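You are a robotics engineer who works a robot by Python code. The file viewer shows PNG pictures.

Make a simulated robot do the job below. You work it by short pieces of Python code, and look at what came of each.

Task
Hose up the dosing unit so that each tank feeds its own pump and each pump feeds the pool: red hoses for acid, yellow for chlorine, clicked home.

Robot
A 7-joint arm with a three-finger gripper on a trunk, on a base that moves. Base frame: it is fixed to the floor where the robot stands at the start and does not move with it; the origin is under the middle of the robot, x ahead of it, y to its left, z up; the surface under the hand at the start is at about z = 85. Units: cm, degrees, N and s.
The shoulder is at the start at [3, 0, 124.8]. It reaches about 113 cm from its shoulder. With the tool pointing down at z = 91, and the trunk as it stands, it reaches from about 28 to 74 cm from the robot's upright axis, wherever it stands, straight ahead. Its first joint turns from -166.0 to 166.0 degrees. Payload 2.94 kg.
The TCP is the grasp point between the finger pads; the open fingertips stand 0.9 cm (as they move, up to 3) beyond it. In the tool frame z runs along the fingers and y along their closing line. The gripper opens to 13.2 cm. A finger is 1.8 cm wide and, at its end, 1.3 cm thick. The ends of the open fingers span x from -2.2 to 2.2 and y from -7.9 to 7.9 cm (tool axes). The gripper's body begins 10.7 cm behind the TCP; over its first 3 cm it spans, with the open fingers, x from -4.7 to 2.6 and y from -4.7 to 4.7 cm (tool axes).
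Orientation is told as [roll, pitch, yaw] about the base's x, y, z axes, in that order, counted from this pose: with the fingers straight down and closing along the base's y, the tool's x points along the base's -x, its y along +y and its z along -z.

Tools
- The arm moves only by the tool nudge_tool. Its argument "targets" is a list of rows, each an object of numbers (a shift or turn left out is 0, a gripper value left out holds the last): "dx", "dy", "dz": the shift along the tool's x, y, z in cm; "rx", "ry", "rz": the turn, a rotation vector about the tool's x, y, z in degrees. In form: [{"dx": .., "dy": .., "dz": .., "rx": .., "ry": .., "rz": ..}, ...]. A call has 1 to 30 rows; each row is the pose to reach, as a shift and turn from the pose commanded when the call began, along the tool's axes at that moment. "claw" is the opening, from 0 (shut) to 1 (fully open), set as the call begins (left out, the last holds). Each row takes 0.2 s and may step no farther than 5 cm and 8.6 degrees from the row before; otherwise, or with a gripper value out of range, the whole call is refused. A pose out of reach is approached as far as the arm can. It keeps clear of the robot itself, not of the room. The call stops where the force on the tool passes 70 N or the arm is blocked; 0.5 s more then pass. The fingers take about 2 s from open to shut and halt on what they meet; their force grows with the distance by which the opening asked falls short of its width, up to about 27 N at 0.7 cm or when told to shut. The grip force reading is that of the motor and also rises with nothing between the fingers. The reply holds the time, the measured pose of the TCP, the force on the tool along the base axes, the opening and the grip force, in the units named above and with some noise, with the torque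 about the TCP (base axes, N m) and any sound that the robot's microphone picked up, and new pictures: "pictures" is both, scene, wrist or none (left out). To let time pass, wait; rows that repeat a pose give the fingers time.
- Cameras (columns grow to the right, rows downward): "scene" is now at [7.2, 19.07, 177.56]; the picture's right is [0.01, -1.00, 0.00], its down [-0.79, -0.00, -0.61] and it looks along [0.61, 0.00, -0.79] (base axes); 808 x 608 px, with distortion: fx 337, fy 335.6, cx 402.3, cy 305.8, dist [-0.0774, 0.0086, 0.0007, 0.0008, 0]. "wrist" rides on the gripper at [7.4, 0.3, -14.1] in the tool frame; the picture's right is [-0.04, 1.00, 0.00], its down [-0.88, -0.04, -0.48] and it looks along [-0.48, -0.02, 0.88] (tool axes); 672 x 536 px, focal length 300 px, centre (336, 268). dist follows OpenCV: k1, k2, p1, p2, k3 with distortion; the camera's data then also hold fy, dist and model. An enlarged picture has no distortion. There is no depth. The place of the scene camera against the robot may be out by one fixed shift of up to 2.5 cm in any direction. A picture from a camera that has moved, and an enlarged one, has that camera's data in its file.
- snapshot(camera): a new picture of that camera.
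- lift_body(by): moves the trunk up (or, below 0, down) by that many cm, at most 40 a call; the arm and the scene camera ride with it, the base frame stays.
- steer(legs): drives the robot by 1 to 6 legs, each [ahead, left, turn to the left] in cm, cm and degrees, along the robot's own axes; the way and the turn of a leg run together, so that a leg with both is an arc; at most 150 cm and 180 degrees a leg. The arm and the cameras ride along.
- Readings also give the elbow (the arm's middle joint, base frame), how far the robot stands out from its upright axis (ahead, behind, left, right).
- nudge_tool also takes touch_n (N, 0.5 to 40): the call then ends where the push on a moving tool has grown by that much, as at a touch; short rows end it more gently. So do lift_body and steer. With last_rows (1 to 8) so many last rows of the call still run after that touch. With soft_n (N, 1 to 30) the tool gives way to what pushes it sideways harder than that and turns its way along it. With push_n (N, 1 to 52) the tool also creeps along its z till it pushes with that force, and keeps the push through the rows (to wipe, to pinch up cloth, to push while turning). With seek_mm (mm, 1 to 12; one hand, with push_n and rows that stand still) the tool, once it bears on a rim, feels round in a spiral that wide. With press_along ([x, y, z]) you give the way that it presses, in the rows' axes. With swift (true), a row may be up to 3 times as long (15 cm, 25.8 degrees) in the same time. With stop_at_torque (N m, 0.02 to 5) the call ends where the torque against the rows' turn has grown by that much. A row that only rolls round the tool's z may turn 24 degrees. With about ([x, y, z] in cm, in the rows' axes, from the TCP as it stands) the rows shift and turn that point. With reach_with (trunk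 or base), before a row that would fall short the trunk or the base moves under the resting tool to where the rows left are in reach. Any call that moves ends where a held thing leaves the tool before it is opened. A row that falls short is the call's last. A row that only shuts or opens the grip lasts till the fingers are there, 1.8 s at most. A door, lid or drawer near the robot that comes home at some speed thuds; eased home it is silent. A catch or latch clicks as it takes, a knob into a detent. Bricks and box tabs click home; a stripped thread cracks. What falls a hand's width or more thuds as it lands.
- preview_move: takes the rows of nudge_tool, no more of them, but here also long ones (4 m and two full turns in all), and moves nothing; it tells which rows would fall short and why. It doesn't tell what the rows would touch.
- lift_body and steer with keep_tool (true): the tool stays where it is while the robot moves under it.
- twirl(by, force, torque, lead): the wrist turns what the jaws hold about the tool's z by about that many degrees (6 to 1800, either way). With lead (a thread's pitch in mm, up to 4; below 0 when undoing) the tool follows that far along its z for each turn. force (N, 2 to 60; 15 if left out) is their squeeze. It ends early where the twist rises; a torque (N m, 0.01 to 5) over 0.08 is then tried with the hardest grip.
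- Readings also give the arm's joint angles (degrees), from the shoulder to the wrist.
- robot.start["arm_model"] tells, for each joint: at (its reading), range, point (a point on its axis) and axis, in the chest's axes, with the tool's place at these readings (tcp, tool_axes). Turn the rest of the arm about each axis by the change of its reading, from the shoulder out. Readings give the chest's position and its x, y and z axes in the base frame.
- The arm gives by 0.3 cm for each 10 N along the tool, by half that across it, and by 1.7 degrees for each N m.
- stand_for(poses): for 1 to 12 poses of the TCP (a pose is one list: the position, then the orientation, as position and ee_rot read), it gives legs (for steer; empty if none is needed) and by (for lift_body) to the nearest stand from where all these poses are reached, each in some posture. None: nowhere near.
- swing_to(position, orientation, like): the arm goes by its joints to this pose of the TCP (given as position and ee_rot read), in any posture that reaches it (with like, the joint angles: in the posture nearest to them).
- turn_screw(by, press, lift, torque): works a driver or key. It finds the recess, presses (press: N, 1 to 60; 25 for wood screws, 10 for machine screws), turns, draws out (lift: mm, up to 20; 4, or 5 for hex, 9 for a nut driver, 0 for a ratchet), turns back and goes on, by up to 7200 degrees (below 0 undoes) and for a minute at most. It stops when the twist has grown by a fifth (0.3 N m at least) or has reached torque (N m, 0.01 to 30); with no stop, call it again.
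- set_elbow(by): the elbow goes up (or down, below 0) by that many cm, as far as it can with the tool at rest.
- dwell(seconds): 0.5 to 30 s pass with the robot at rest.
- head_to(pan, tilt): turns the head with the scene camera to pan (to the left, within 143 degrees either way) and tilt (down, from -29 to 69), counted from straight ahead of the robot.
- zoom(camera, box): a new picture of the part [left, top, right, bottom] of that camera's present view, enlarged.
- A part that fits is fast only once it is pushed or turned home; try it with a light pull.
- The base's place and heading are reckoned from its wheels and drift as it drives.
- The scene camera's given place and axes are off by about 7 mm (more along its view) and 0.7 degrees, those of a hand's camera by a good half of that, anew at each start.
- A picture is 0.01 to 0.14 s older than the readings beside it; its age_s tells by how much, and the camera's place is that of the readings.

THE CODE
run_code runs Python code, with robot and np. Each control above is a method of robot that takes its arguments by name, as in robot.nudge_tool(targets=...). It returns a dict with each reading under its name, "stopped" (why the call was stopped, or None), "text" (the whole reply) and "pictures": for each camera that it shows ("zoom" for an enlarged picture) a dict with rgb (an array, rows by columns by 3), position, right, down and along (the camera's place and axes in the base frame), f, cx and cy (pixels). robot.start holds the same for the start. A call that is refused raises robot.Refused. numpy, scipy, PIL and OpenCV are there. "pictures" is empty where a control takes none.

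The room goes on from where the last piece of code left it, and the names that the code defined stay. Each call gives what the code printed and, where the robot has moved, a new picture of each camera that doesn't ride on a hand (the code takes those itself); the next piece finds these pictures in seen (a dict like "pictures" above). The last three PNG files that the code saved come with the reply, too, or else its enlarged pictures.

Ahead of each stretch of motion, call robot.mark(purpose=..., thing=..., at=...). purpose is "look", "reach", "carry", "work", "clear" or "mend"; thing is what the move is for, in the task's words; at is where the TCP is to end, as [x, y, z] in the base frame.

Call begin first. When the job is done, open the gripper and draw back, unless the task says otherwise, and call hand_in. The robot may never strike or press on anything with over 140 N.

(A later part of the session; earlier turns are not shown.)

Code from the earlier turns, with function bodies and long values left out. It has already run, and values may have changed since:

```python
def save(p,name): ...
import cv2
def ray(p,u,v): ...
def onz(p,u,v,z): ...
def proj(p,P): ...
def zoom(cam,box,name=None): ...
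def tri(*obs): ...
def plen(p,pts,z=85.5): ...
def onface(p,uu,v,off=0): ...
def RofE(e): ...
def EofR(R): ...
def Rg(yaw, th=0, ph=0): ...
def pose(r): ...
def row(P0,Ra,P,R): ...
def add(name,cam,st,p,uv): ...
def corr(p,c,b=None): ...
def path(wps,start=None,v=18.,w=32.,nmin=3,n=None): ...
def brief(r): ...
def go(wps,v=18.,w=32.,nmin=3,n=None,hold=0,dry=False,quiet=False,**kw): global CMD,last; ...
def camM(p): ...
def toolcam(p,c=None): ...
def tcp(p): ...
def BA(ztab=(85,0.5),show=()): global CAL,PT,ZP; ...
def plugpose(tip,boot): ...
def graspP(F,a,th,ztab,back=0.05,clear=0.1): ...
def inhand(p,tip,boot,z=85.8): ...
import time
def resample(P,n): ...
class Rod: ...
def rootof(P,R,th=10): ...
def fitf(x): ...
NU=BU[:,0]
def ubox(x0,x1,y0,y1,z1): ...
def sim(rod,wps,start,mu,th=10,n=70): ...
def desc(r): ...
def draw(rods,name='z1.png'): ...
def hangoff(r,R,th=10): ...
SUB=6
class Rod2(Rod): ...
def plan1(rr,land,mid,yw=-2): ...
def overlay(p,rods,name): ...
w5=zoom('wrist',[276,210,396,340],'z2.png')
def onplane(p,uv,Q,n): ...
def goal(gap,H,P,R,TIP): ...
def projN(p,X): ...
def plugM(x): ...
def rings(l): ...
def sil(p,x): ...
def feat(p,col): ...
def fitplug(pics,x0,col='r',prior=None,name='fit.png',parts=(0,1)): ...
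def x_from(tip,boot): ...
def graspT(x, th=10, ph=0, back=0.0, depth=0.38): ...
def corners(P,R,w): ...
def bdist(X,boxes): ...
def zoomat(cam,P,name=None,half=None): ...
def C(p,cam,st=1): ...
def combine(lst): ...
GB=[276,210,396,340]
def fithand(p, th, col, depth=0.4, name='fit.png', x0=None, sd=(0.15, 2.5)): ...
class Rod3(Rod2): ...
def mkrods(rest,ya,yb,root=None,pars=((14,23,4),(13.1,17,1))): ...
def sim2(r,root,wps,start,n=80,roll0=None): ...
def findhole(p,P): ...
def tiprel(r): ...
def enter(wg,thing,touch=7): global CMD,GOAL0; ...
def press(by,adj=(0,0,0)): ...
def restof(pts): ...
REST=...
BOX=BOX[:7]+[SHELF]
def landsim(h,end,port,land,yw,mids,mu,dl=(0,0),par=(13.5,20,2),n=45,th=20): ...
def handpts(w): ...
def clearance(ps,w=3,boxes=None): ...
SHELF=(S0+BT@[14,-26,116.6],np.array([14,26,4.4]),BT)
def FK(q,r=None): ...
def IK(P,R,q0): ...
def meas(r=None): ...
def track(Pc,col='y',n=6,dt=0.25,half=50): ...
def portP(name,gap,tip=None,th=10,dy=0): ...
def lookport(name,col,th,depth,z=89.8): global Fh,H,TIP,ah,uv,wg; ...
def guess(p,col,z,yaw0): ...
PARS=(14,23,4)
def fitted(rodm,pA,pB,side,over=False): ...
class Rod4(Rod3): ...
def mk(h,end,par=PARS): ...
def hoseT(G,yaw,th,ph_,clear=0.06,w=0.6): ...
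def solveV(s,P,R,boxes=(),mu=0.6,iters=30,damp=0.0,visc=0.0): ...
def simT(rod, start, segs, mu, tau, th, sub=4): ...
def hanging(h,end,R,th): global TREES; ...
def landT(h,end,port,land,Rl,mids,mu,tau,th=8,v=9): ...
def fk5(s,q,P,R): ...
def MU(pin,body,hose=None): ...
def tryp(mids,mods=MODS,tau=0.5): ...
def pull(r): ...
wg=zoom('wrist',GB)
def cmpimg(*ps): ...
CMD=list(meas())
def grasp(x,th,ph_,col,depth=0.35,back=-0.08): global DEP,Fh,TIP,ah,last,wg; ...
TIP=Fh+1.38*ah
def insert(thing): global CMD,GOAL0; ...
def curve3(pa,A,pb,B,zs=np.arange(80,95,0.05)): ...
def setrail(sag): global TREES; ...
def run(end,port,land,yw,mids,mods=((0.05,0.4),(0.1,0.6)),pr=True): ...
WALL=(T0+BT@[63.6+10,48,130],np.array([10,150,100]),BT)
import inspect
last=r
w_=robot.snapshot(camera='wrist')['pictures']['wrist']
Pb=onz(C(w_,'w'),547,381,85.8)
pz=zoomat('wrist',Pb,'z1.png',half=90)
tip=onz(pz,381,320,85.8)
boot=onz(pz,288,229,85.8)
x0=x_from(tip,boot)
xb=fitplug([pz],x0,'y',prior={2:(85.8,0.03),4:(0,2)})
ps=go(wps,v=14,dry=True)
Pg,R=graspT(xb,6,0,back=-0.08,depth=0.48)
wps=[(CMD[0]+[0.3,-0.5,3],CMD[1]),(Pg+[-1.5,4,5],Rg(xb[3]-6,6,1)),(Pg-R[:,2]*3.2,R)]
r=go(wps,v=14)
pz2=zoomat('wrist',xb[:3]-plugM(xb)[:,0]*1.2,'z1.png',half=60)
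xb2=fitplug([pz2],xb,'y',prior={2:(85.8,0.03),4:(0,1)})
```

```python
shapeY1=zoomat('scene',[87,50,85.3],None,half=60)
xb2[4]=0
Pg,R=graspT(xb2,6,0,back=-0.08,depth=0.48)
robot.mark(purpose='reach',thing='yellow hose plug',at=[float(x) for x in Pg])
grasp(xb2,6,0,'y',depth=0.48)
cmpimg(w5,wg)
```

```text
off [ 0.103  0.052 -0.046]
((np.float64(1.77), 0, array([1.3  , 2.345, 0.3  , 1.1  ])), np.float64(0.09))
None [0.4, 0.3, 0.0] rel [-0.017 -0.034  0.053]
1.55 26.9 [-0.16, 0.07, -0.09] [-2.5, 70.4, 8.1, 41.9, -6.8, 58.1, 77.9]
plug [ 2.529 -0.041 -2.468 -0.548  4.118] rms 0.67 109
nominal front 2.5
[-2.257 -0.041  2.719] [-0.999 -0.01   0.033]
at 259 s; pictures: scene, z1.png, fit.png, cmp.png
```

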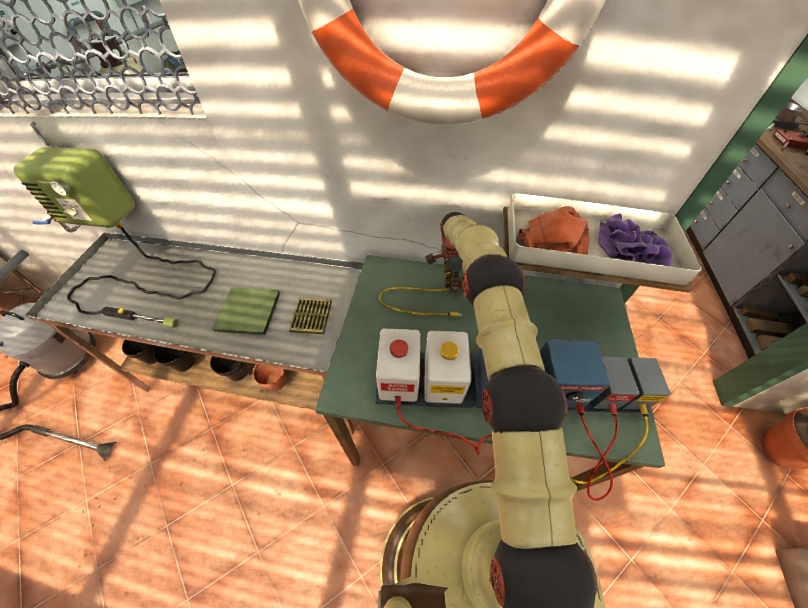

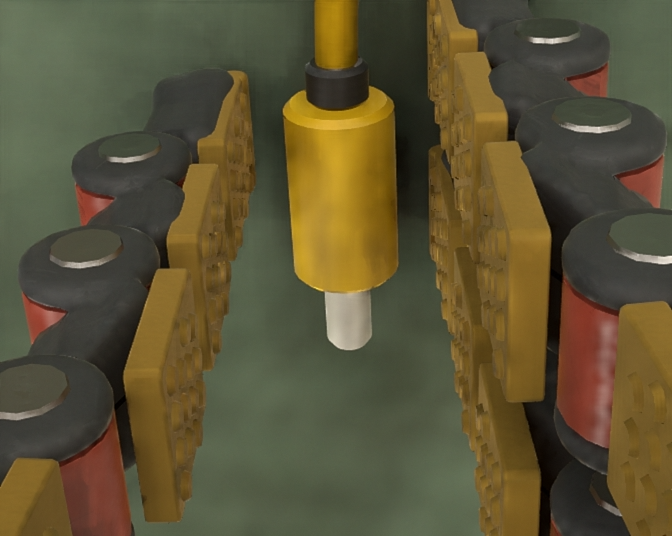

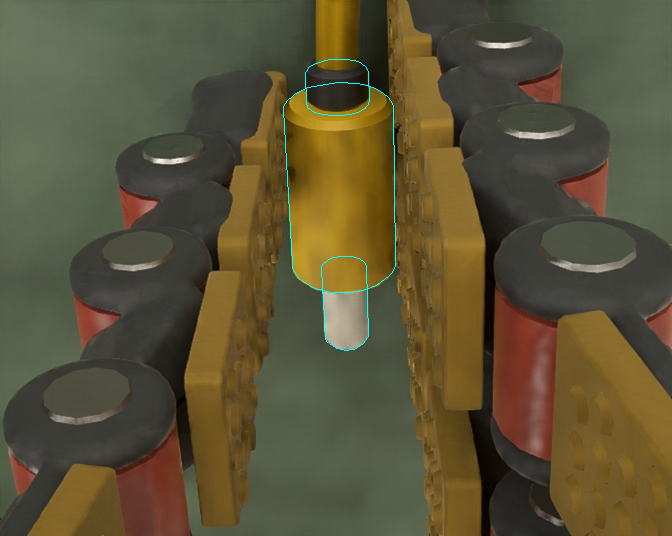

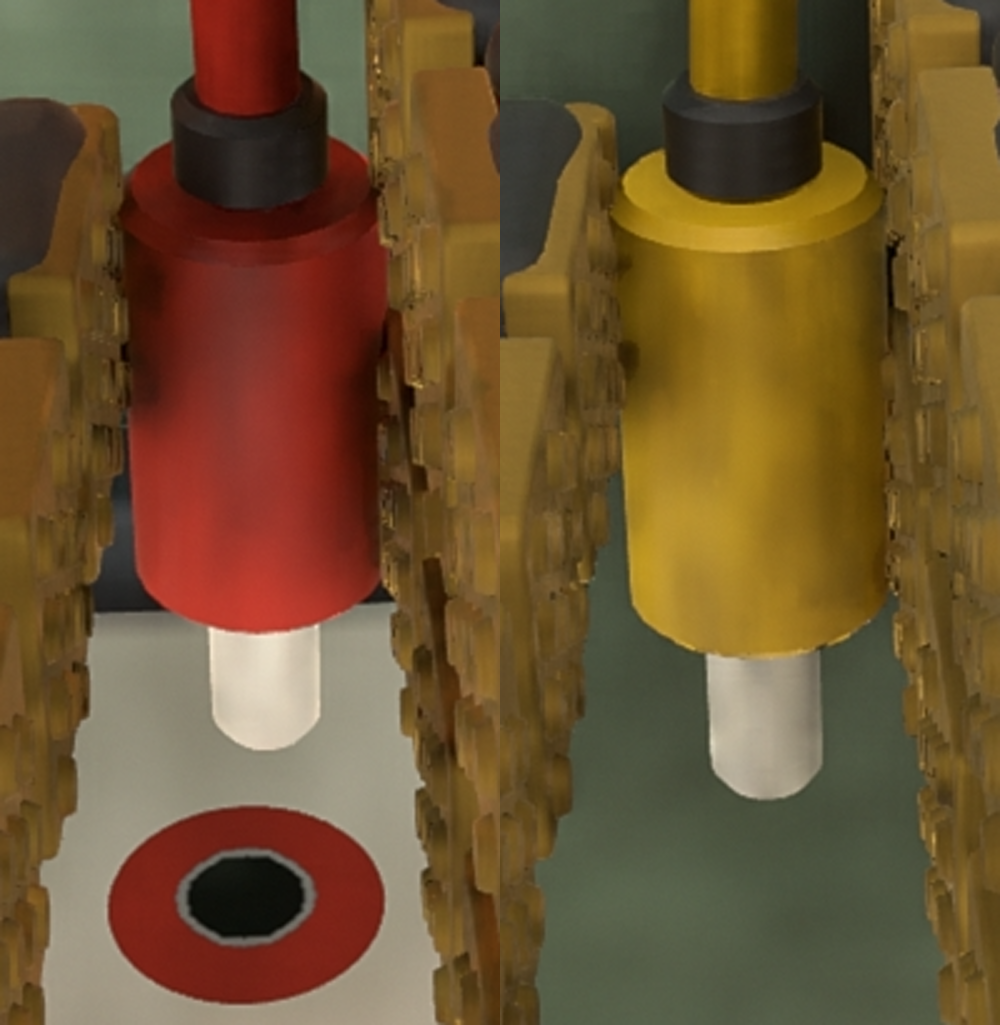

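```python
wgc=C(wg,'w');wgc['rgb']=wg['rgb']
print(fitplug([pz2],xb2,'y',prior={2:(85.8,0.03)}))
print(fitplug([wgc],xb2,'y',prior={2:(85.8,0.03)}))
print(fitplug([pz2,wgc],xb2,'y'))
print(EofR(tcp(wg)[1]),last['ee_rot'])
save(shapeY1,'z1.png')
print(REST['Y1'][0].round(1),REST['Y1'][1:],PARS)
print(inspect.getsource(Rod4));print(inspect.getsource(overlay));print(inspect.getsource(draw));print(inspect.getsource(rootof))
```

```text
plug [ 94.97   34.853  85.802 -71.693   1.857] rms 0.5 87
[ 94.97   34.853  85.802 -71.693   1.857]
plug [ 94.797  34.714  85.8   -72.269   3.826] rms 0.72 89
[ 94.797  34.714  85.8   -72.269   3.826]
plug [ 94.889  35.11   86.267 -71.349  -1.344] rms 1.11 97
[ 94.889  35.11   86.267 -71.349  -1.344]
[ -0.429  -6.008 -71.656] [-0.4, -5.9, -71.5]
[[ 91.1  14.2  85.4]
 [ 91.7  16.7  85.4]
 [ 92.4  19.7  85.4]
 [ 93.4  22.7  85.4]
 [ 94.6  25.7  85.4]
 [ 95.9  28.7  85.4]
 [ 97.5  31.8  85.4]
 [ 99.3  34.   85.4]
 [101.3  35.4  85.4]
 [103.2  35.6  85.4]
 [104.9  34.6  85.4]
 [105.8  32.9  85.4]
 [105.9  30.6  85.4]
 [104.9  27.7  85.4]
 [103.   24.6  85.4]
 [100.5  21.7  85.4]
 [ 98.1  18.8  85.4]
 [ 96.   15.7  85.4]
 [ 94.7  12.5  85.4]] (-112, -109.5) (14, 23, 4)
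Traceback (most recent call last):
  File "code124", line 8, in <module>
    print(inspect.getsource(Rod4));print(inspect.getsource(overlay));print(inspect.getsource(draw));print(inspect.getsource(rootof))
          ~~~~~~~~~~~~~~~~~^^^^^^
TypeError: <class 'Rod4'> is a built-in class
at 259 s; pictures: fit.png, z1.png
```

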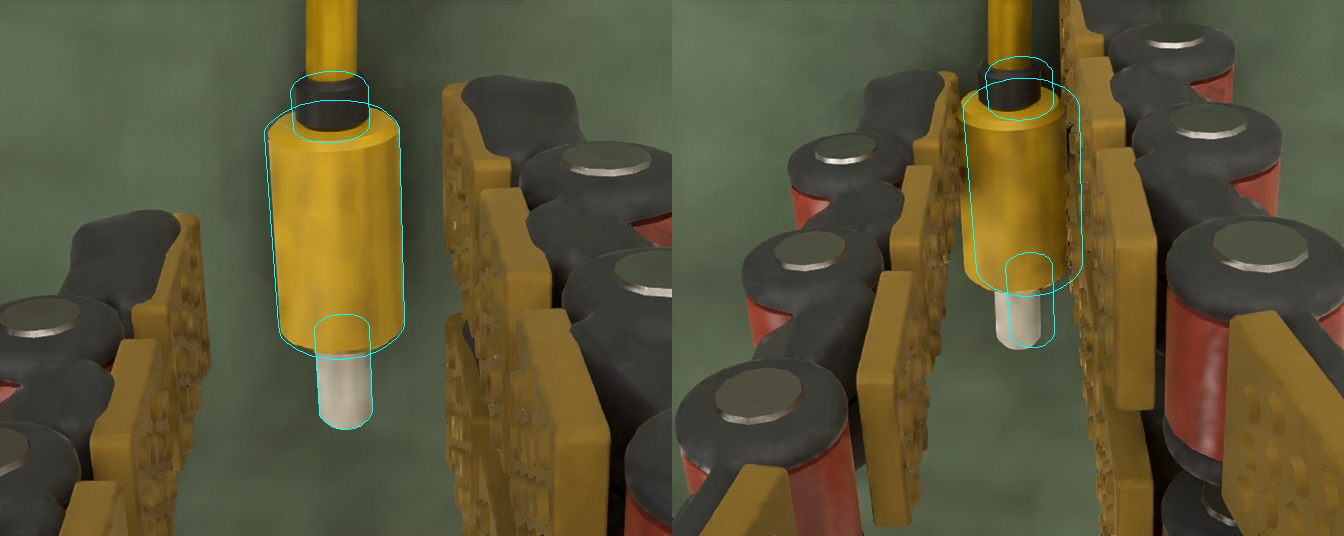

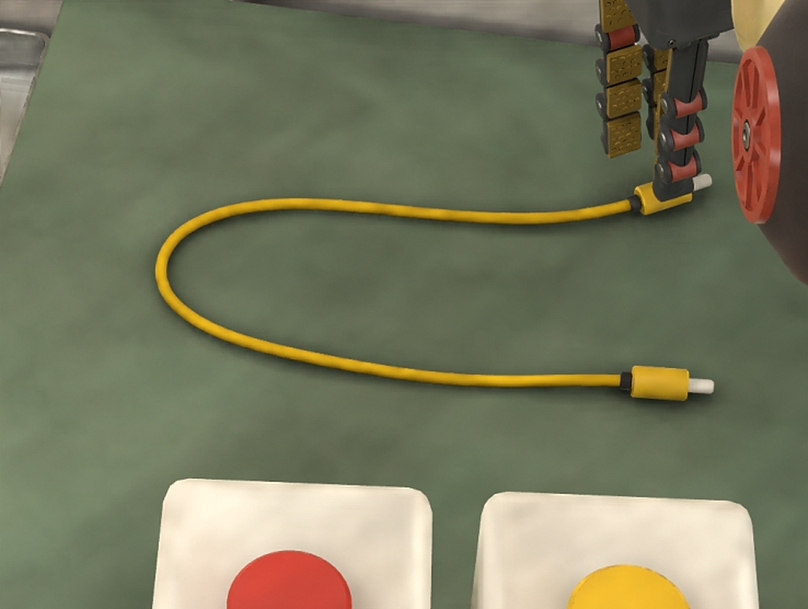

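```python
px=[(621,380),(560,381),(490,382),(430,376),(370,366),(310,355),(255,342),(205,324),(175,301),(161,270),(172,240),(205,218),(250,207),(300,204),(360,208),(430,214),(490,218),(540,218),(590,214),(631,205)]
Pn=np.array([onz(shapeY1,u,v,85.4) for u,v in px]);print(Pn.round(1),np.linalg.norm(np.diff(Pn,axis=0),axis=1).sum())
ta=onz(shapeY1,713,386,85.8)-onz(shapeY1,621,380,85.8);ya=np.degrees(np.arctan2(ta[1],ta[0]));print(ya)
REST['Y1o']=REST['Y1'];REST['Y1']=(Pn,ya,-71.7)
t0=time.time()
for h in ('Y1o','Y1'):
    r_,ho=hanging(h,'b',Rg(70,20),5);print(h,ho.round(1),r_.X[:-6:SUB*2].round(1).tolist())
mids=[np.array(m,float) for m in [(6,-6,40,70,14),(1,-6,26,50,7),(0,-3,12,20,5)]]
o=run('b','CT',(52,35.2,86.6),70,mids);draw(o);print(time.time()-t0)
```

```text
[[82.5 39.2 85.4]
 [82.4 42.3 85.4]
 [82.3 45.9 85.4]
 [82.6 48.9 85.4]
 [83.2 52.  85.4]
 [83.9 55.1 85.4]
 [84.7 57.9 85.4]
 [85.8 60.5 85.4]
 [87.3 62.2 85.4]
 [89.3 63.  85.4]
 [91.4 62.5 85.4]
 [92.9 60.8 85.4]
 [93.7 58.4 85.4]
 [94.  55.7 85.4]
 [93.7 52.5 85.4]
 [93.3 48.7 85.4]
 [93.1 45.5 85.4]
 [93.1 42.8 85.4]
 [93.5 40.1 85.4]
 [94.1 37.8 85.4]] 53.9013035884382
-93.8941327908701
Y1o [  0.7  -8.  -55.8] [[-0.1, -0.4, -3.0], [-1.6, -3.2, -6.6], [-3.1, -4.1, -11.1], [-4.9, -4.1, -15.7], [-6.8, -3.5, -20.1], [-8.6, -2.8, -24.6], [-8.1, -3.3, -29.4], [-5.8, -4.6, -33.4], [-3.7, -5.7, -37.7], [-2.2, -6.5, -42.3], [-1.0, -7.1, -47.0]]
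Y1 [  0.2  -7.8 -56.4] [[-0.1, -0.4, -3.0], [-1.6, -3.2, -6.6], [-3.0, -4.2, -11.2], [-4.6, -4.2, -15.8], [-6.5, -3.6, -20.3], [-8.3, -2.8, -24.8], [-8.0, -3.2, -29.6], [-5.9, -4.4, -33.8], [-4.0, -5.5, -38.2], [-2.8, -6.2, -42.9], [-1.6, -6.8, -47.6]]
b CT (52, 35.2, 86.6) 70 [array([ 6., -6., 40., 70., 14.]), array([ 1., -6., 26., 50.,  7.]), array([ 0., -3., 12., 20.,  5.])]
    (0.05, 0.4) B [49.2 34.2 87. ] yaw -2 pitch 9 edge 8.2 face 0.8 zmin 73 [ 52.  43. 143.] [[61, 34, 86], [65, 33, 87], [62, 34, 87], [52, 34, 87], [52, 34, 87], [52, 34, 87]]
    (0.1, 0.6) B [53.1 36.4 87. ] yaw -4 pitch -1 edge 11.7 face -3.0 zmin 78 [ 52.  43. 143.] [[58, 34, 86], [63, 34, 87], [61, 33, 87], [56, 36, 87], [56, 36, 87], [56, 36, 87]]
4.923888921737671
at 259 s; pictures: z1.png
```

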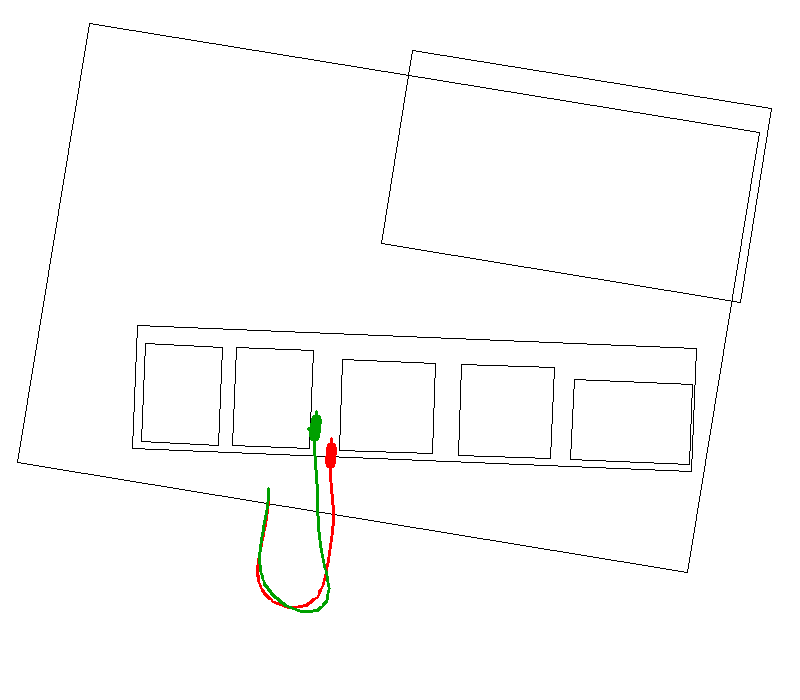

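```python
TH=4.5
rod=mk('Y1','b');Pn_,Rn_=CMD
for _ in range(4): rod.solve(*rootof(Pn_,Rn_,6),BOX,MU(0.1,0.5),iters=50)
print(desc(rod))
_,ho=hanging('Y1','b',Rg(70,10),TH);print(ho)
Ph=np.array([70,35.2,91])-ho
wl=[(CMD[0]+[-0.7,0.5,4],Rg(-69,6)),([88,41,108],Rg(-35,8)),([81,43,131],Rg(20,10)),([75,43.5,145],Rg(58,10)),(Ph,Rg(70,10))]
ps=go(wl,v=15,w=32,dry=True);print(Ph,clearance(ps,1.6,BOX[1:]+[WALL]))
res=[]
for m in ((0.05,0.4),(0.1,0.6)):
    r1,trk,cur=simT(rod,tuple(CMD),[(wl,dict(v=15)),2],MU(*m),0.5,TH)
    print([X[-1].round(0).astype(int).tolist() for X in trk[::3]])
Pe,Re=portP('CT',1.2,TIP,TH);print(Pe)
def lower(land,mids,mods=((0.05,0.4),(0.1,0.6),(0.2,0.8),(0.03,0.3)),yaw=70,show=True):
    out=[]
    for m in mods:
        r,ho=hanging('Y1','b',Rg(yaw,10),TH);Pl=np.array(land)-ho;r.X=r.X+Pl
        wps=[(Pe+np.array(q[:3],float),Rg(*q[3:])) for q in mids]+[(Pe,Re)]
        r,trk,_=simT(r,(Pl,Rg(yaw,10)),[(wps,dict(v=9)),2,([(Pe+NU*2.6,Re)],dict(v=2)),2],MU(*m),0.5,TH);r,_,_=simT(r,(Pe+NU*2.6,Re),[2],MU(*m),0,TH);out.append(r)
        if show: print('  ',m,desc(r),[X[-1].round(0).astype(int).tolist() for X in trk[4:44:5]])
    return out
for land,mids in [((52,35.2,86.6),[(6,-4,40,70,10),(1,-6,26,50,7),(0,-3,12,20,5)]),((54,35.2,86.6),[(6,-1,40,70,10),(2,-2,26,50,7),(0,-1,12,20,5)]),((54,35.2,86.6),[(5,-2,40,70,10),(0,-3,26,50,7),(-4,-1,10,15,5)])]:
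    print(land,mids);o=lower(land,mids)
draw(o)
```

```text
B [82.1 37.1 85.8] yaw -94 pitch 3 edge 40.2 face -31.9 zmin 85
[ -0.372  -9.045 -55.907]
26 every row is in reach
[ 70.372  44.245 146.907] ((np.float64(5.33), 0, array([ -4.7,   5.3, -13.7,   0. ])), np.float64(8.51))
[[82, 35, 86], [82, 35, 86], [82, 34, 86], [82, 31, 86], [82, 31, 85], [82, 29, 85], [76, 33, 85], [73, 35, 89], [70, 35, 91], [70, 35, 91], [70, 35, 91], [70, 35, 91]]
[[82, 35, 86], [82, 35, 86], [82, 35, 86], [83, 33, 86], [83, 33, 85], [83, 32, 85], [77, 33, 85], [73, 35, 89], [70, 35, 91], [70, 35, 91], [70, 35, 91], [70, 35, 91]]
[45.48  43.028 92.251]
(52, 35.2, 86.6) [(6, -4, 40, 70, 10), (1, -6, 26, 50, 7), (0, -3, 12, 20, 5)]
   (0.05, 0.4) B [48.9 33.9 86.9] yaw -4 pitch 9 edge 8.0 face 1.1 zmin 74 [[58, 33, 86], [65, 33, 86], [65, 33, 87], [65, 33, 87], [58, 34, 87], [52, 34, 87], [51, 34, 87], [51, 34, 87]]
   (0.1, 0.6) B [52.9 36.4 87. ] yaw -3 pitch -1 edge 11.5 face -2.8 zmin 79 [[55, 33, 86], [62, 34, 86], [63, 34, 87], [63, 33, 87], [59, 34, 87], [56, 36, 87], [56, 36, 87], [56, 36, 87]]
   (0.2, 0.8) B [53.5 34.3 87. ] yaw 6 pitch 3 edge 12.4 face -3.4 zmin 77 [[54, 34, 86], [56, 34, 86], [57, 34, 87], [57, 34, 87], [57, 34, 87], [56, 34, 87], [56, 34, 87], [56, 34, 87]]
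   (0.03, 0.3) B [47.3 33.1 86.6] yaw -15 pitch 10 edge 6.5 face 2.7 zmin 74 [[58, 33, 86], [65, 33, 86], [66, 33, 87], [65, 33, 87], [57, 34, 87], [51, 34, 87], [50, 34, 88], [50, 34, 88]]
(54, 35.2, 86.6) [(6, -1, 40, 70, 10), (2, -2, 26, 50, 7), (0, -1, 12, 20, 5)]
   (0.05, 0.4) B [49.7 36.5 87. ] yaw -2 pitch -1 edge 8.3 face 0.4 zmin 77 [[59, 33, 86], [64, 33, 86], [65, 33, 87], [64, 33, 87], [57, 35, 87], [53, 36, 87], [53, 36, 87], [53, 36, 87]]
   (0.1, 0.6) B [53.6 36.3 87. ] yaw -3 pitch -1 edge 12.2 face -3.5 zmin 79 [[57, 33, 86], [62, 33, 86], [63, 33, 87], [62, 33, 87], [59, 35, 87], [57, 36, 87], [57, 36, 87], [56, 36, 87]]
   (0.2, 0.8) B [54.2 34.6 87. ] yaw -10 pitch -1 edge 13.1 face -4.2 zmin 80 [[56, 33, 86], [57, 34, 86], [58, 34, 87], [58, 33, 87], [57, 33, 87], [57, 34, 87], [57, 34, 87], [57, 34, 87]]
   (0.03, 0.3) B [47.3 33.1 86.6] yaw -15 pitch 10 edge 6.5 face 2.7 zmin 74 [[59, 33, 86], [65, 33, 86], [65, 33, 87], [64, 34, 87], [56, 34, 87], [50, 33, 88], [50, 34, 88], [50, 34, 88]]
(54, 35.2, 86.6) [(5, -2, 40, 70, 10), (0, -3, 26, 50, 7), (-4, -1, 10, 15, 5)]
   (0.05, 0.4) B [49.5 36.5 87. ] yaw -2 pitch -1 edge 8.1 face 0.7 zmin 77 [[58, 33, 86], [63, 33, 86], [63, 33, 87], [63, 33, 87], [55, 36, 87], [53, 36, 87], [52, 36, 87], [52, 36, 87]]
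   (0.1, 0.6) B [52.7 36.4 87. ] yaw -2 pitch -1 edge 11.3 face -2.5 zmin 78 [[56, 33, 86], [61, 34, 86], [61, 34, 87], [61, 33, 87], [57, 35, 87], [56, 36, 87], [56, 36, 87], [55, 36, 87]]
   (0.2, 0.8) B [53.9 34.5 87.2] yaw 7 pitch -12 edge 12.8 face -3.9 zmin 82 [[55, 33, 86], [57, 34, 86], [58, 34, 87], [58, 34, 87], [57, 34, 87], [57, 35, 87], [57, 35, 87], [56, 35, 87]]
   (0.03, 0.3) B [47.7 36.4 87. ] yaw -4 pitch -1 edge 6.3 face 2.4 zmin 76 [[59, 33, 86], [64, 33, 86], [64, 33, 87], [62, 33, 87], [54, 36, 87], [51, 37, 87], [51, 37, 87], [50, 37, 87]]
at 259 s; pictures: scene, z1.png
```

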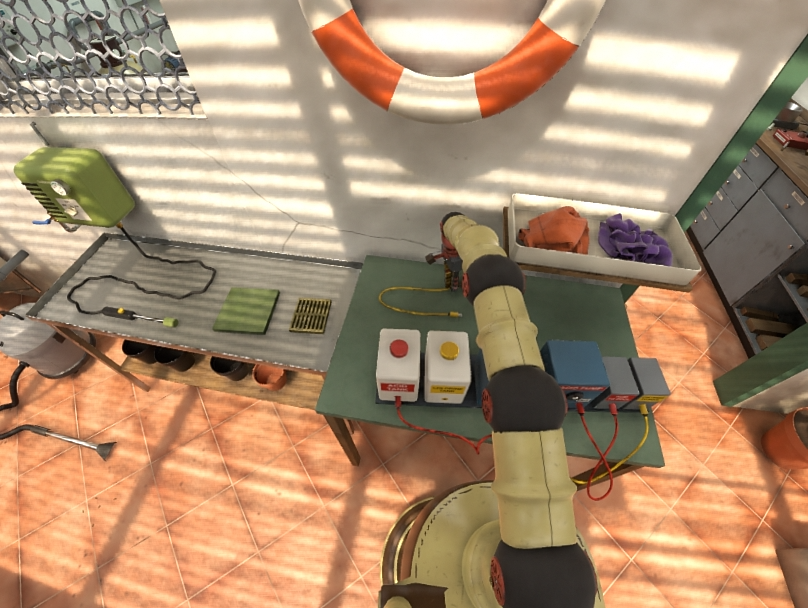

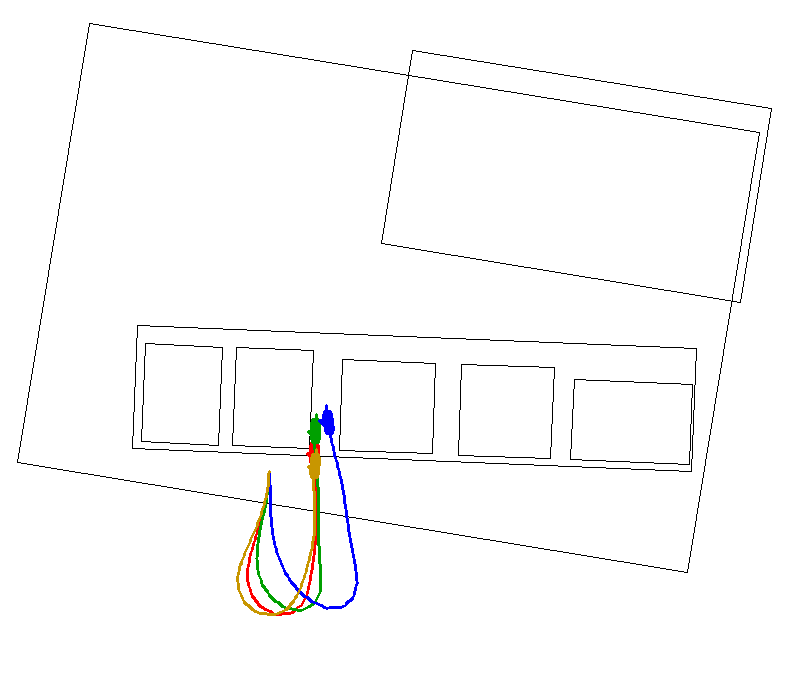

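```python
wg0=wg
robot.mark(purpose='carry',thing='yellow hose',at=[float(x) for x in Ph])
r=go(wl,v=15,w=32);save(r['w'],'w.png')
ps_=zoomat('scene',[70,35,112],'z1.png',half=150)
pw=zoomat('wrist',[70,35,92],'z2.png',half=70)
```

```text
time: 264.8
position: [70.49, 44.08, 146.98]
ee_rot: [0.0, -9.8, 69.9]
contact_force: [-0.2, 0.5, -0.6]
ft_torque: [0.03, -0.02, -0.02]
gripper_width: 1.55
finger_force: 26.9
joint angles: [-3.7, 14.6, 2.5, 69.2, 9.0, 89.4, -65.8]
elbow: [27.35, 36.83, 166.9]
joints allow a turn about the tool's z of: [230.0, -100.0]
trunk travel left (down, up): [-31.5, 22.5]
stopped None cmd [ 70.372  44.245 146.907] [  0. -10.  70.]
at 266 s; pictures: scene, w.png, z1.png, z2.png
```

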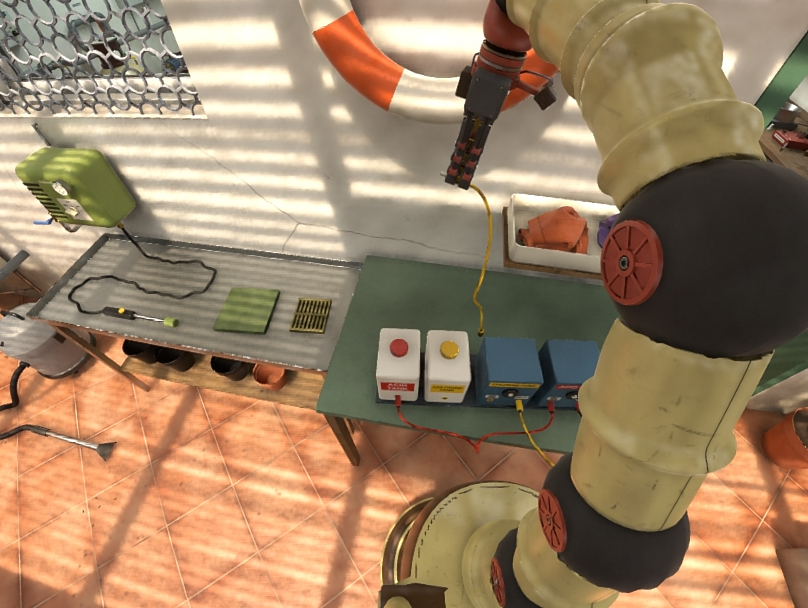

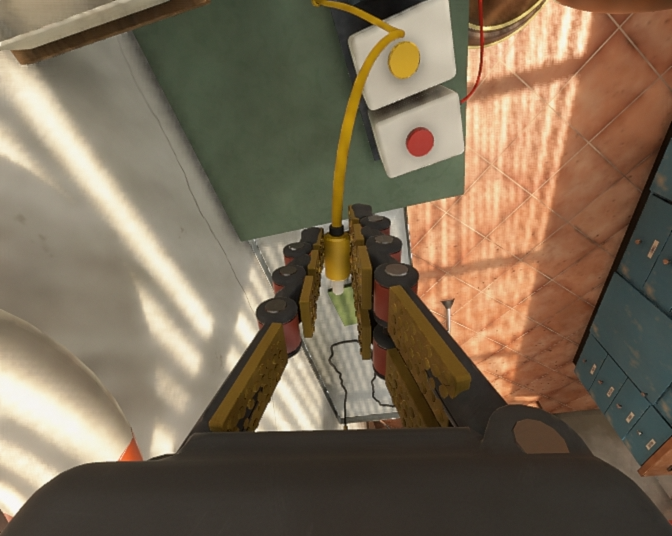

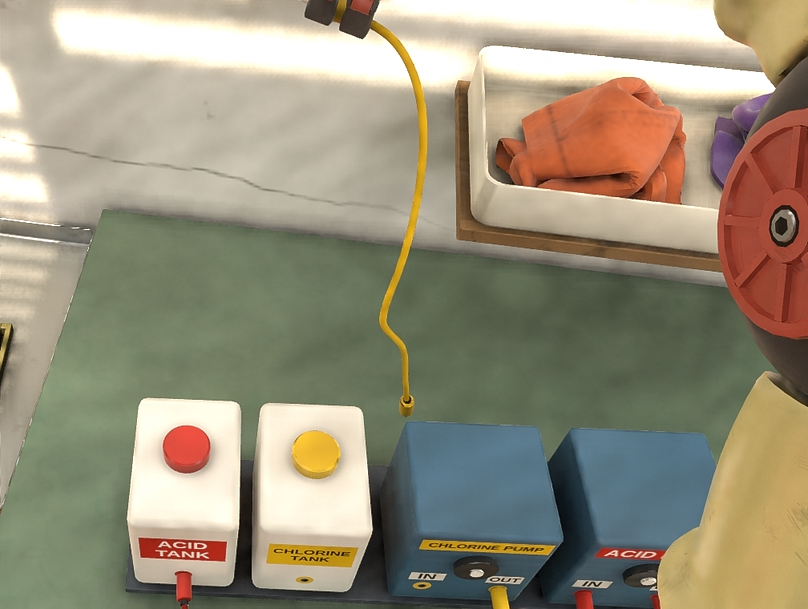

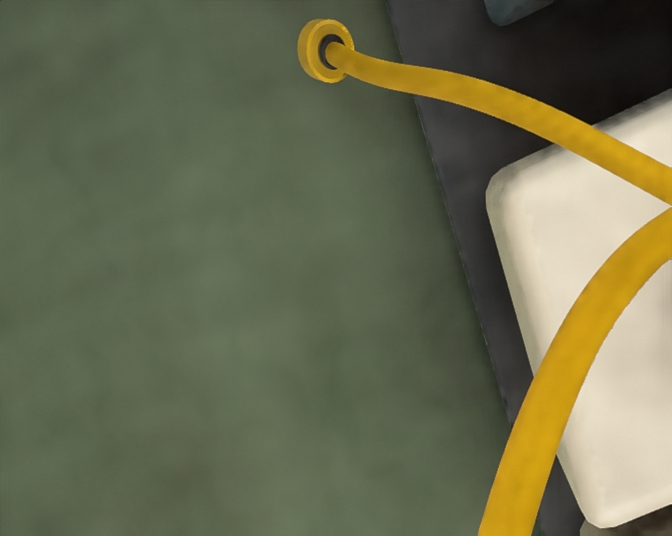

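```python
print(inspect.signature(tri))
def blob(p,col='y',thr=80,mask=None):
    f=feat(p,col)[0];m=(f>thr).astype(np.uint8)
    if mask is not None: m*=mask
    m=cv2.morphologyEx(m,cv2.MORPH_CLOSE,np.ones((15,15),np.uint8));d=cv2.distanceTransform(m,cv2.DIST_L2,3);j=np.unravel_index(d.argmax(),d.shape);return j[1],j[0]
def ray2(a,b):
    A=np.zeros((3,3));bb=np.zeros(3)
    for p,uv in (a,b):
        d=onz(p,uv[0],uv[1],80.)-p['position'];d/=np.linalg.norm(d);M=np.eye(3)-np.outer(d,d);A+=M;bb+=M@p['position']
    return np.linalg.solve(A,bb)
mk_=np.zeros((536,672),np.uint8);mk_[:200,:470]=1
for i in range(4):
    a=zoomat('scene',[70,35,94],'z1.png',half=30);b=zoomat('wrist',[70,35,92],'z2.png',half=70)
    ua,ub=blob(a),blob(b,mask=mk_);print(ua,ub,ray2((a,ua),(b,ub)).round(2),onz(b,*ub,94).round(2));time.sleep(0.2)
print('tank corner',onz(b,490,185,102),onz(b,665,92,102),'pump base',onz(b,503,25,86.2),onz(b,550,3,86.2))
wg=zoom('wrist',GB);cmpimg(wg0,wg)
```

```text
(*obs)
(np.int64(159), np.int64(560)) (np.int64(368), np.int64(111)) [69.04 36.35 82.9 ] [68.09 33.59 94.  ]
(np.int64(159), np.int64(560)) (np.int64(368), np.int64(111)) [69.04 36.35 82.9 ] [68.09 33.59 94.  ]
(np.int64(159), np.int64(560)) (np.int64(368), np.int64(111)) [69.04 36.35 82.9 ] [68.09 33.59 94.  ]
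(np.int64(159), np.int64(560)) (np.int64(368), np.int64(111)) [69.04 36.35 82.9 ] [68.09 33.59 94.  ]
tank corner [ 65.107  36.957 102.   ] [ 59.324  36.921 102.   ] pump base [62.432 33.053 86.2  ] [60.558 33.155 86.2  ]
at 268 s; pictures: z1.png, z2.png, cmp.png
```

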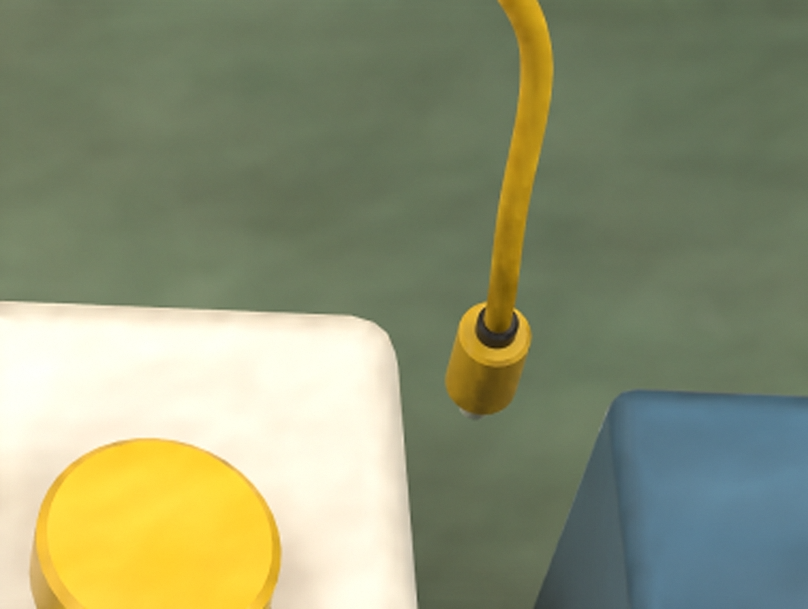

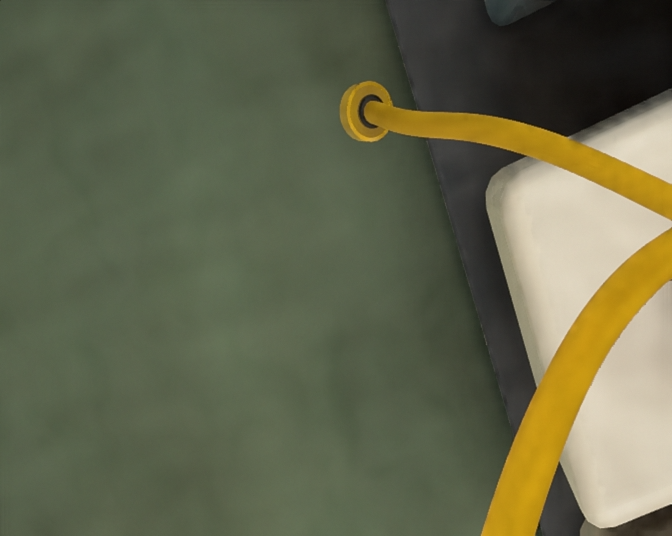

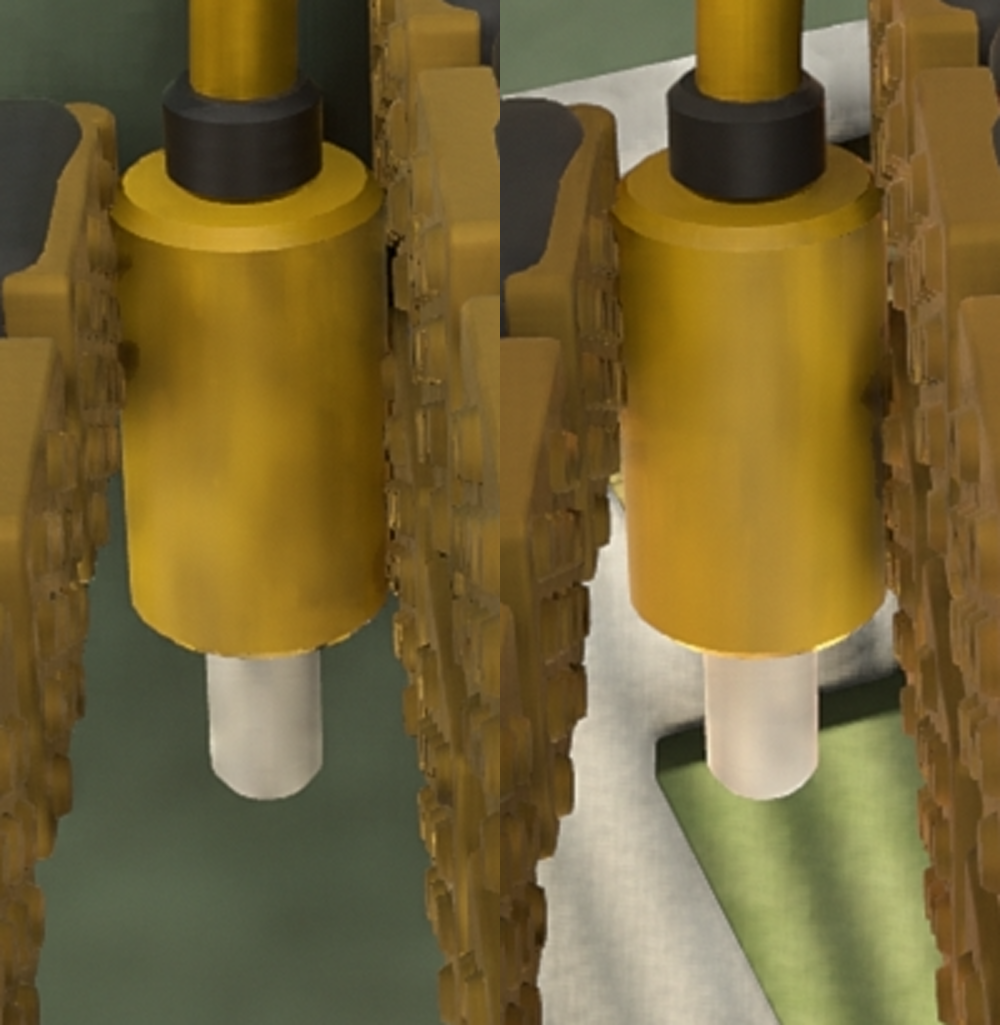

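```python
print('now',ray2((a,(497,335)),(b,(371,111))).round(2),'before',onz(pw,328,50,95).round(2))
r=robot.dwell(seconds=0.5);last=r
ims=[]
for i in range(8):
    ims.append(zoom('wrist',[270,0,410,112]))
for b in ims:
    ub=blob(b,mask=mk_);print(ub,onz(C(b,'w'),*ub,95).round(2))
save(b,'z2.png')
```

```text
now [67.93 33.63 96.24] before [68.67 31.63 95.  ]
(np.int64(262), np.int64(117)) [68.01 33.83 95.  ]
(np.int64(262), np.int64(117)) [68.01 33.83 95.  ]
(np.int64(262), np.int64(117)) [68.01 33.83 95.  ]
(np.int64(262), np.int64(117)) [68.01 33.83 95.  ]
(np.int64(261), np.int64(115)) [68.02 33.76 95.  ]
(np.int64(262), np.int64(117)) [68.01 33.83 95.  ]
(np.int64(262), np.int64(117)) [68.01 33.83 95.  ]
(np.int64(262), np.int64(117)) [68.01 33.83 95.  ]
at 269 s; pictures: scene, z2.png
```

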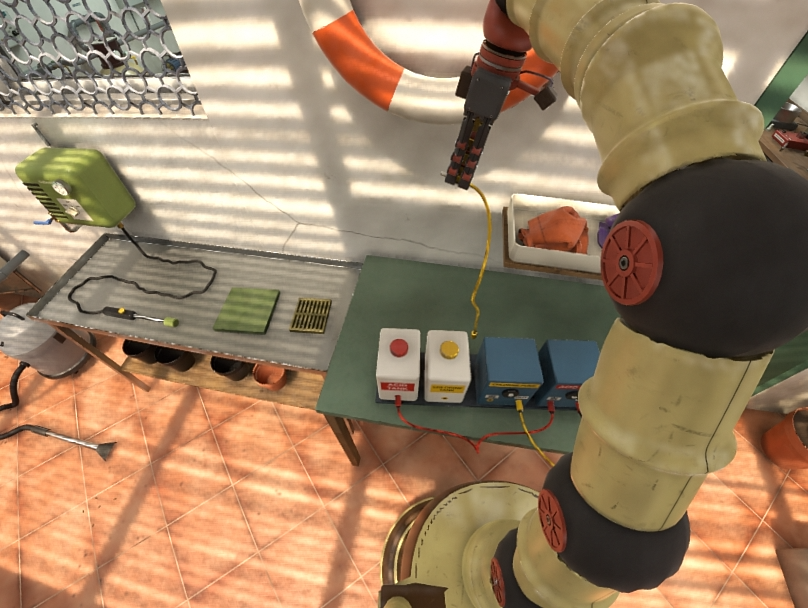

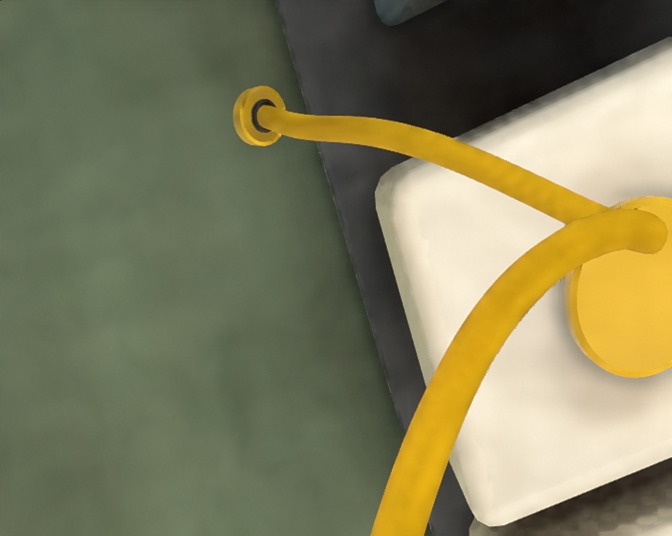

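```python
R70=Rg(70,10);P0_=CMD[0].copy()
wps=[(P0_+[-1.2,1.4,-0.5],R70),(P0_+[-7,1.5,-2.5],R70),(P0_+[-14.5,1.6,-6.0],R70)]
ps=go(wps,v=6,dry=True)
robot.mark(purpose='carry',thing='yellow hose',at=[float(x) for x in wps[-1][0]])
r=go(wps,v=6);save(r['w'],'w.png')
ps_=zoomat('scene',[55,35,108],'z1.png',half=130)
pw=zoomat('wrist',[55,35,88],'z2.png',half=70)
```

```text
16 every row is in reach
time: 272.2
position: [55.94, 45.82, 140.99]
ee_rot: [-0.1, -9.8, 69.9]
contact_force: [0.7, -0.2, -0.9]
ft_torque: [0.05, -0.02, -0.01]
gripper_width: 1.55
finger_force: 26.8
joint angles: [-7.1, -8.1, 9.6, 97.2, 9.0, 76.6, -64.3]
elbow: [12.99, 36.35, 169.88]
joints allow a turn about the tool's z of: [230.0, -100.0]
trunk travel left (down, up): [-31.5, 22.5]
stopped None cmd [ 55.872  45.845 140.907] [  0. -10.  70.]
at 273 s; pictures: scene, w.png, z1.png, z2.png
```

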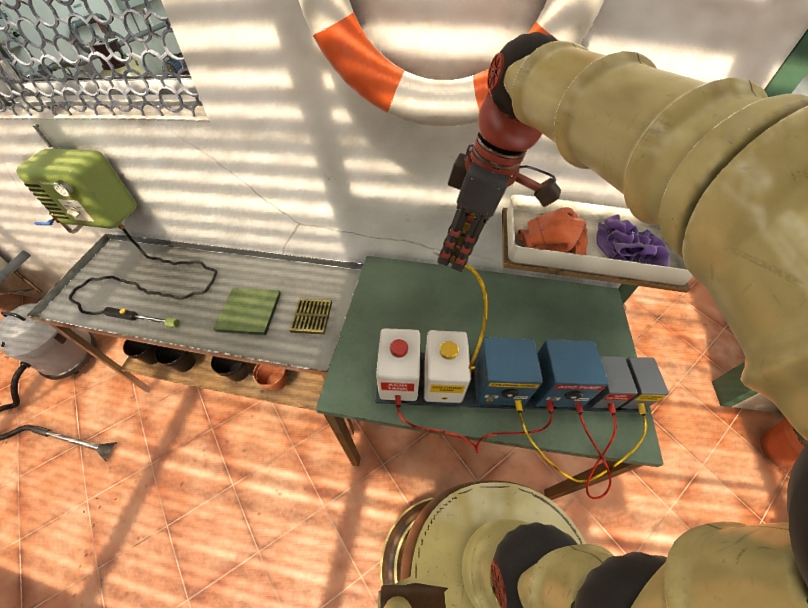

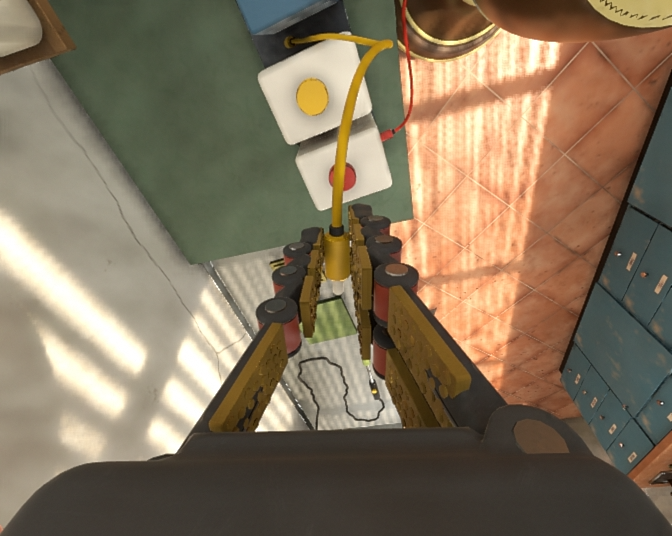

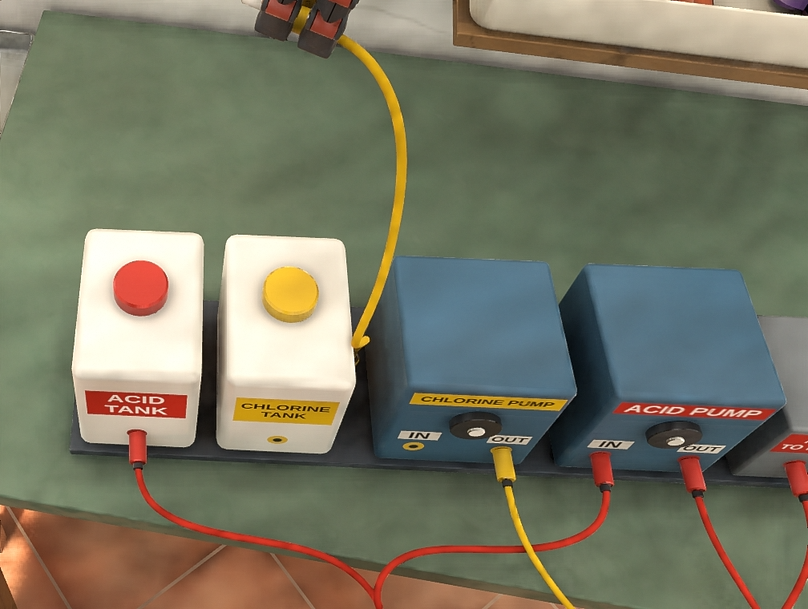

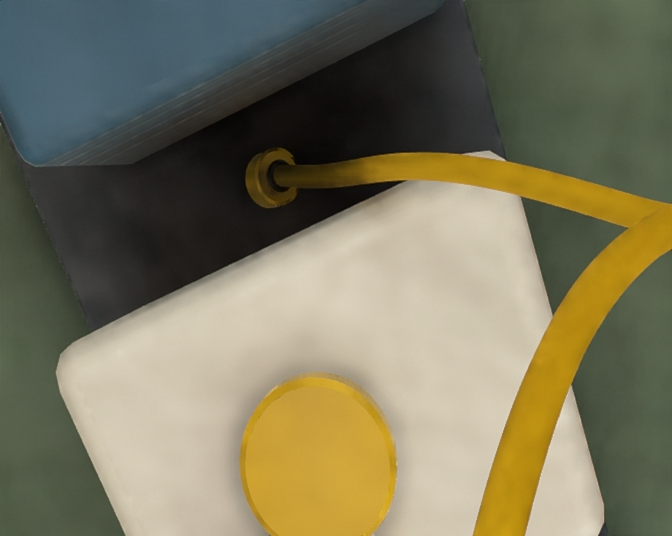

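```python
wc=C(r['w'],'w')
print('plug',onz(pw,276,176,90.3).round(1),'kink',ray2((wc,(389,44)),(ps_,(358,346))).round(1))
def fromhang(m):
    r_,ho=hanging('Y1','b',R70,TH);r_.X=r_.X+P0_+[-2,-1.3,1]
    r_,trk,cur=simT(r_,(P0_+[-2,-1.3,1],R70),[([(w[0]+[-2,-1.3,1],w[1]) for w in wps[:2]]+[(wps[2][0]+[0,-0.5,1],R70)],dict(v=6)),1],MU(*m),0.5,TH);return r_
MODS=((0.05,0.4),(0.1,0.6),(0.2,0.8),(0.03,0.3))
RS=[fromhang(m) for m in MODS]
for r_ in RS: print(r_.X[-1].round(1),r_.X[-3].round(1),r_.X[r_.X[:,0].argmin()].round(1))
def low2(mids,v=9):
    out=[];w2=[(Pe+np.array(q[:3],float),Rg(*q[3:])) for q in mids]+[(Pe,Re)]
    for m,r_ in zip(MODS,RS):
        r1,trk,_=simT(r_,tuple(CMD),[(w2,dict(v=v)),2,([(Pe+NU*2.6,Re)],dict(v=2)),2],MU(*m),0.5,TH);r1,_,_=simT(r1,(Pe+NU*2.6,Re),[2],MU(*m),0,TH);out.append(r1)
        print('  ',m,desc(r1),[X[-1].round(0).astype(int).tolist() for X in trk[4:44:5]])
    return out,w2
for mids in ([(5,-1.5,39,72,10),(1,-3,26,55,7),(-1,-1.5,12,22,5)],[(4,-2,39,72,10),(-1,-3,26,55,7),(-4,-1,10,18,5)]):
    o,w2=low2(mids);ps=go(w2,v=9,dry=True);print(clearance(ps,1.6,BOX[1:]))
draw(o)
```

```text
plug [57.6 35.6 90.3] kink [ 47.6  40.  114.5]
[56.4 34.5 86.5] [55.8 34.9 90.1] [ 46.8  40.8 115.7]
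[56.6 34.5 86.5] [56.  34.9 90.1] [ 46.9  40.7 115.6]
[56.9 34.5 86.5] [56.2 34.9 90.1] [ 47.   40.7 115.6]
[56.3 34.5 86.5] [55.7 34.9 90.1] [ 46.8  40.8 115.7]
   (0.05, 0.4) B [49.7 36.5 87. ] yaw -2 pitch -1 edge 8.3 face 0.5 zmin 77 [[60, 33, 86], [64, 33, 86], [64, 33, 87], [63, 33, 87], [56, 35, 87], [53, 36, 87], [53, 36, 87], [52, 36, 87]]
   (0.1, 0.6) B [53.2 36.4 87. ] yaw -3 pitch -1 edge 11.8 face -3.1 zmin 79 [[59, 33, 86], [62, 34, 86], [62, 34, 87], [62, 33, 87], [58, 35, 87], [56, 36, 87], [56, 36, 87], [56, 36, 87]]
   (0.2, 0.8) B [56.1 34.8 87.1] yaw -1 pitch -9 edge 14.9 face -6.0 zmin 84 [[58, 33, 86], [60, 34, 86], [60, 34, 87], [60, 34, 87], [59, 34, 87], [59, 34, 87], [59, 34, 87], [59, 35, 87]]
   (0.03, 0.3) B [46.2 32.7 87.1] yaw -19 pitch 17 edge 5.4 face 3.8 zmin 73 [[61, 33, 86], [65, 33, 86], [65, 33, 87], [63, 34, 87], [55, 34, 87], [49, 33, 88], [48, 33, 89], [48, 33, 89]]
31 every row is in reach
((np.float64(1.67), 30, array([ -4.7,   0. , -10.7,   0. ])), np.float64(2.49))
   (0.05, 0.4) B [49.6 36.5 87. ] yaw -2 pitch -1 edge 8.2 face 0.5 zmin 77 [[60, 33, 86], [63, 34, 86], [63, 33, 87], [63, 33, 87], [55, 36, 87], [53, 36, 87], [53, 36, 87], [52, 36, 87]]
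   (0.1, 0.6) B [52.7 36.4 87. ] yaw -2 pitch -1 edge 11.3 face -2.6 zmin 78 [[59, 33, 86], [61, 34, 86], [61, 34, 87], [61, 33, 87], [57, 35, 87], [56, 36, 87], [56, 36, 87], [55, 36, 87]]
   (0.2, 0.8) B [55.6 34.4 87.1] yaw 6 pitch -10 edge 14.4 face -5.5 zmin 83 [[58, 33, 86], [59, 34, 86], [60, 34, 87], [60, 34, 87], [58, 34, 87], [58, 34, 87], [58, 34, 87], [58, 35, 87]]
   (0.03, 0.3) B [47.7 36.5 86.9] yaw -4 pitch -1 edge 6.3 face 2.5 zmin 76 [[60, 33, 86], [64, 33, 86], [64, 33, 87], [62, 33, 87], [54, 36, 87], [51, 37, 87], [51, 37, 87], [50, 37, 87]]
32 every row is in reach
((np.float64(1.67), 31, array([ -4.7,   0. , -10.7,   0. ])), np.float64(2.49))
at 276 s; pictures: scene, z1.png
```

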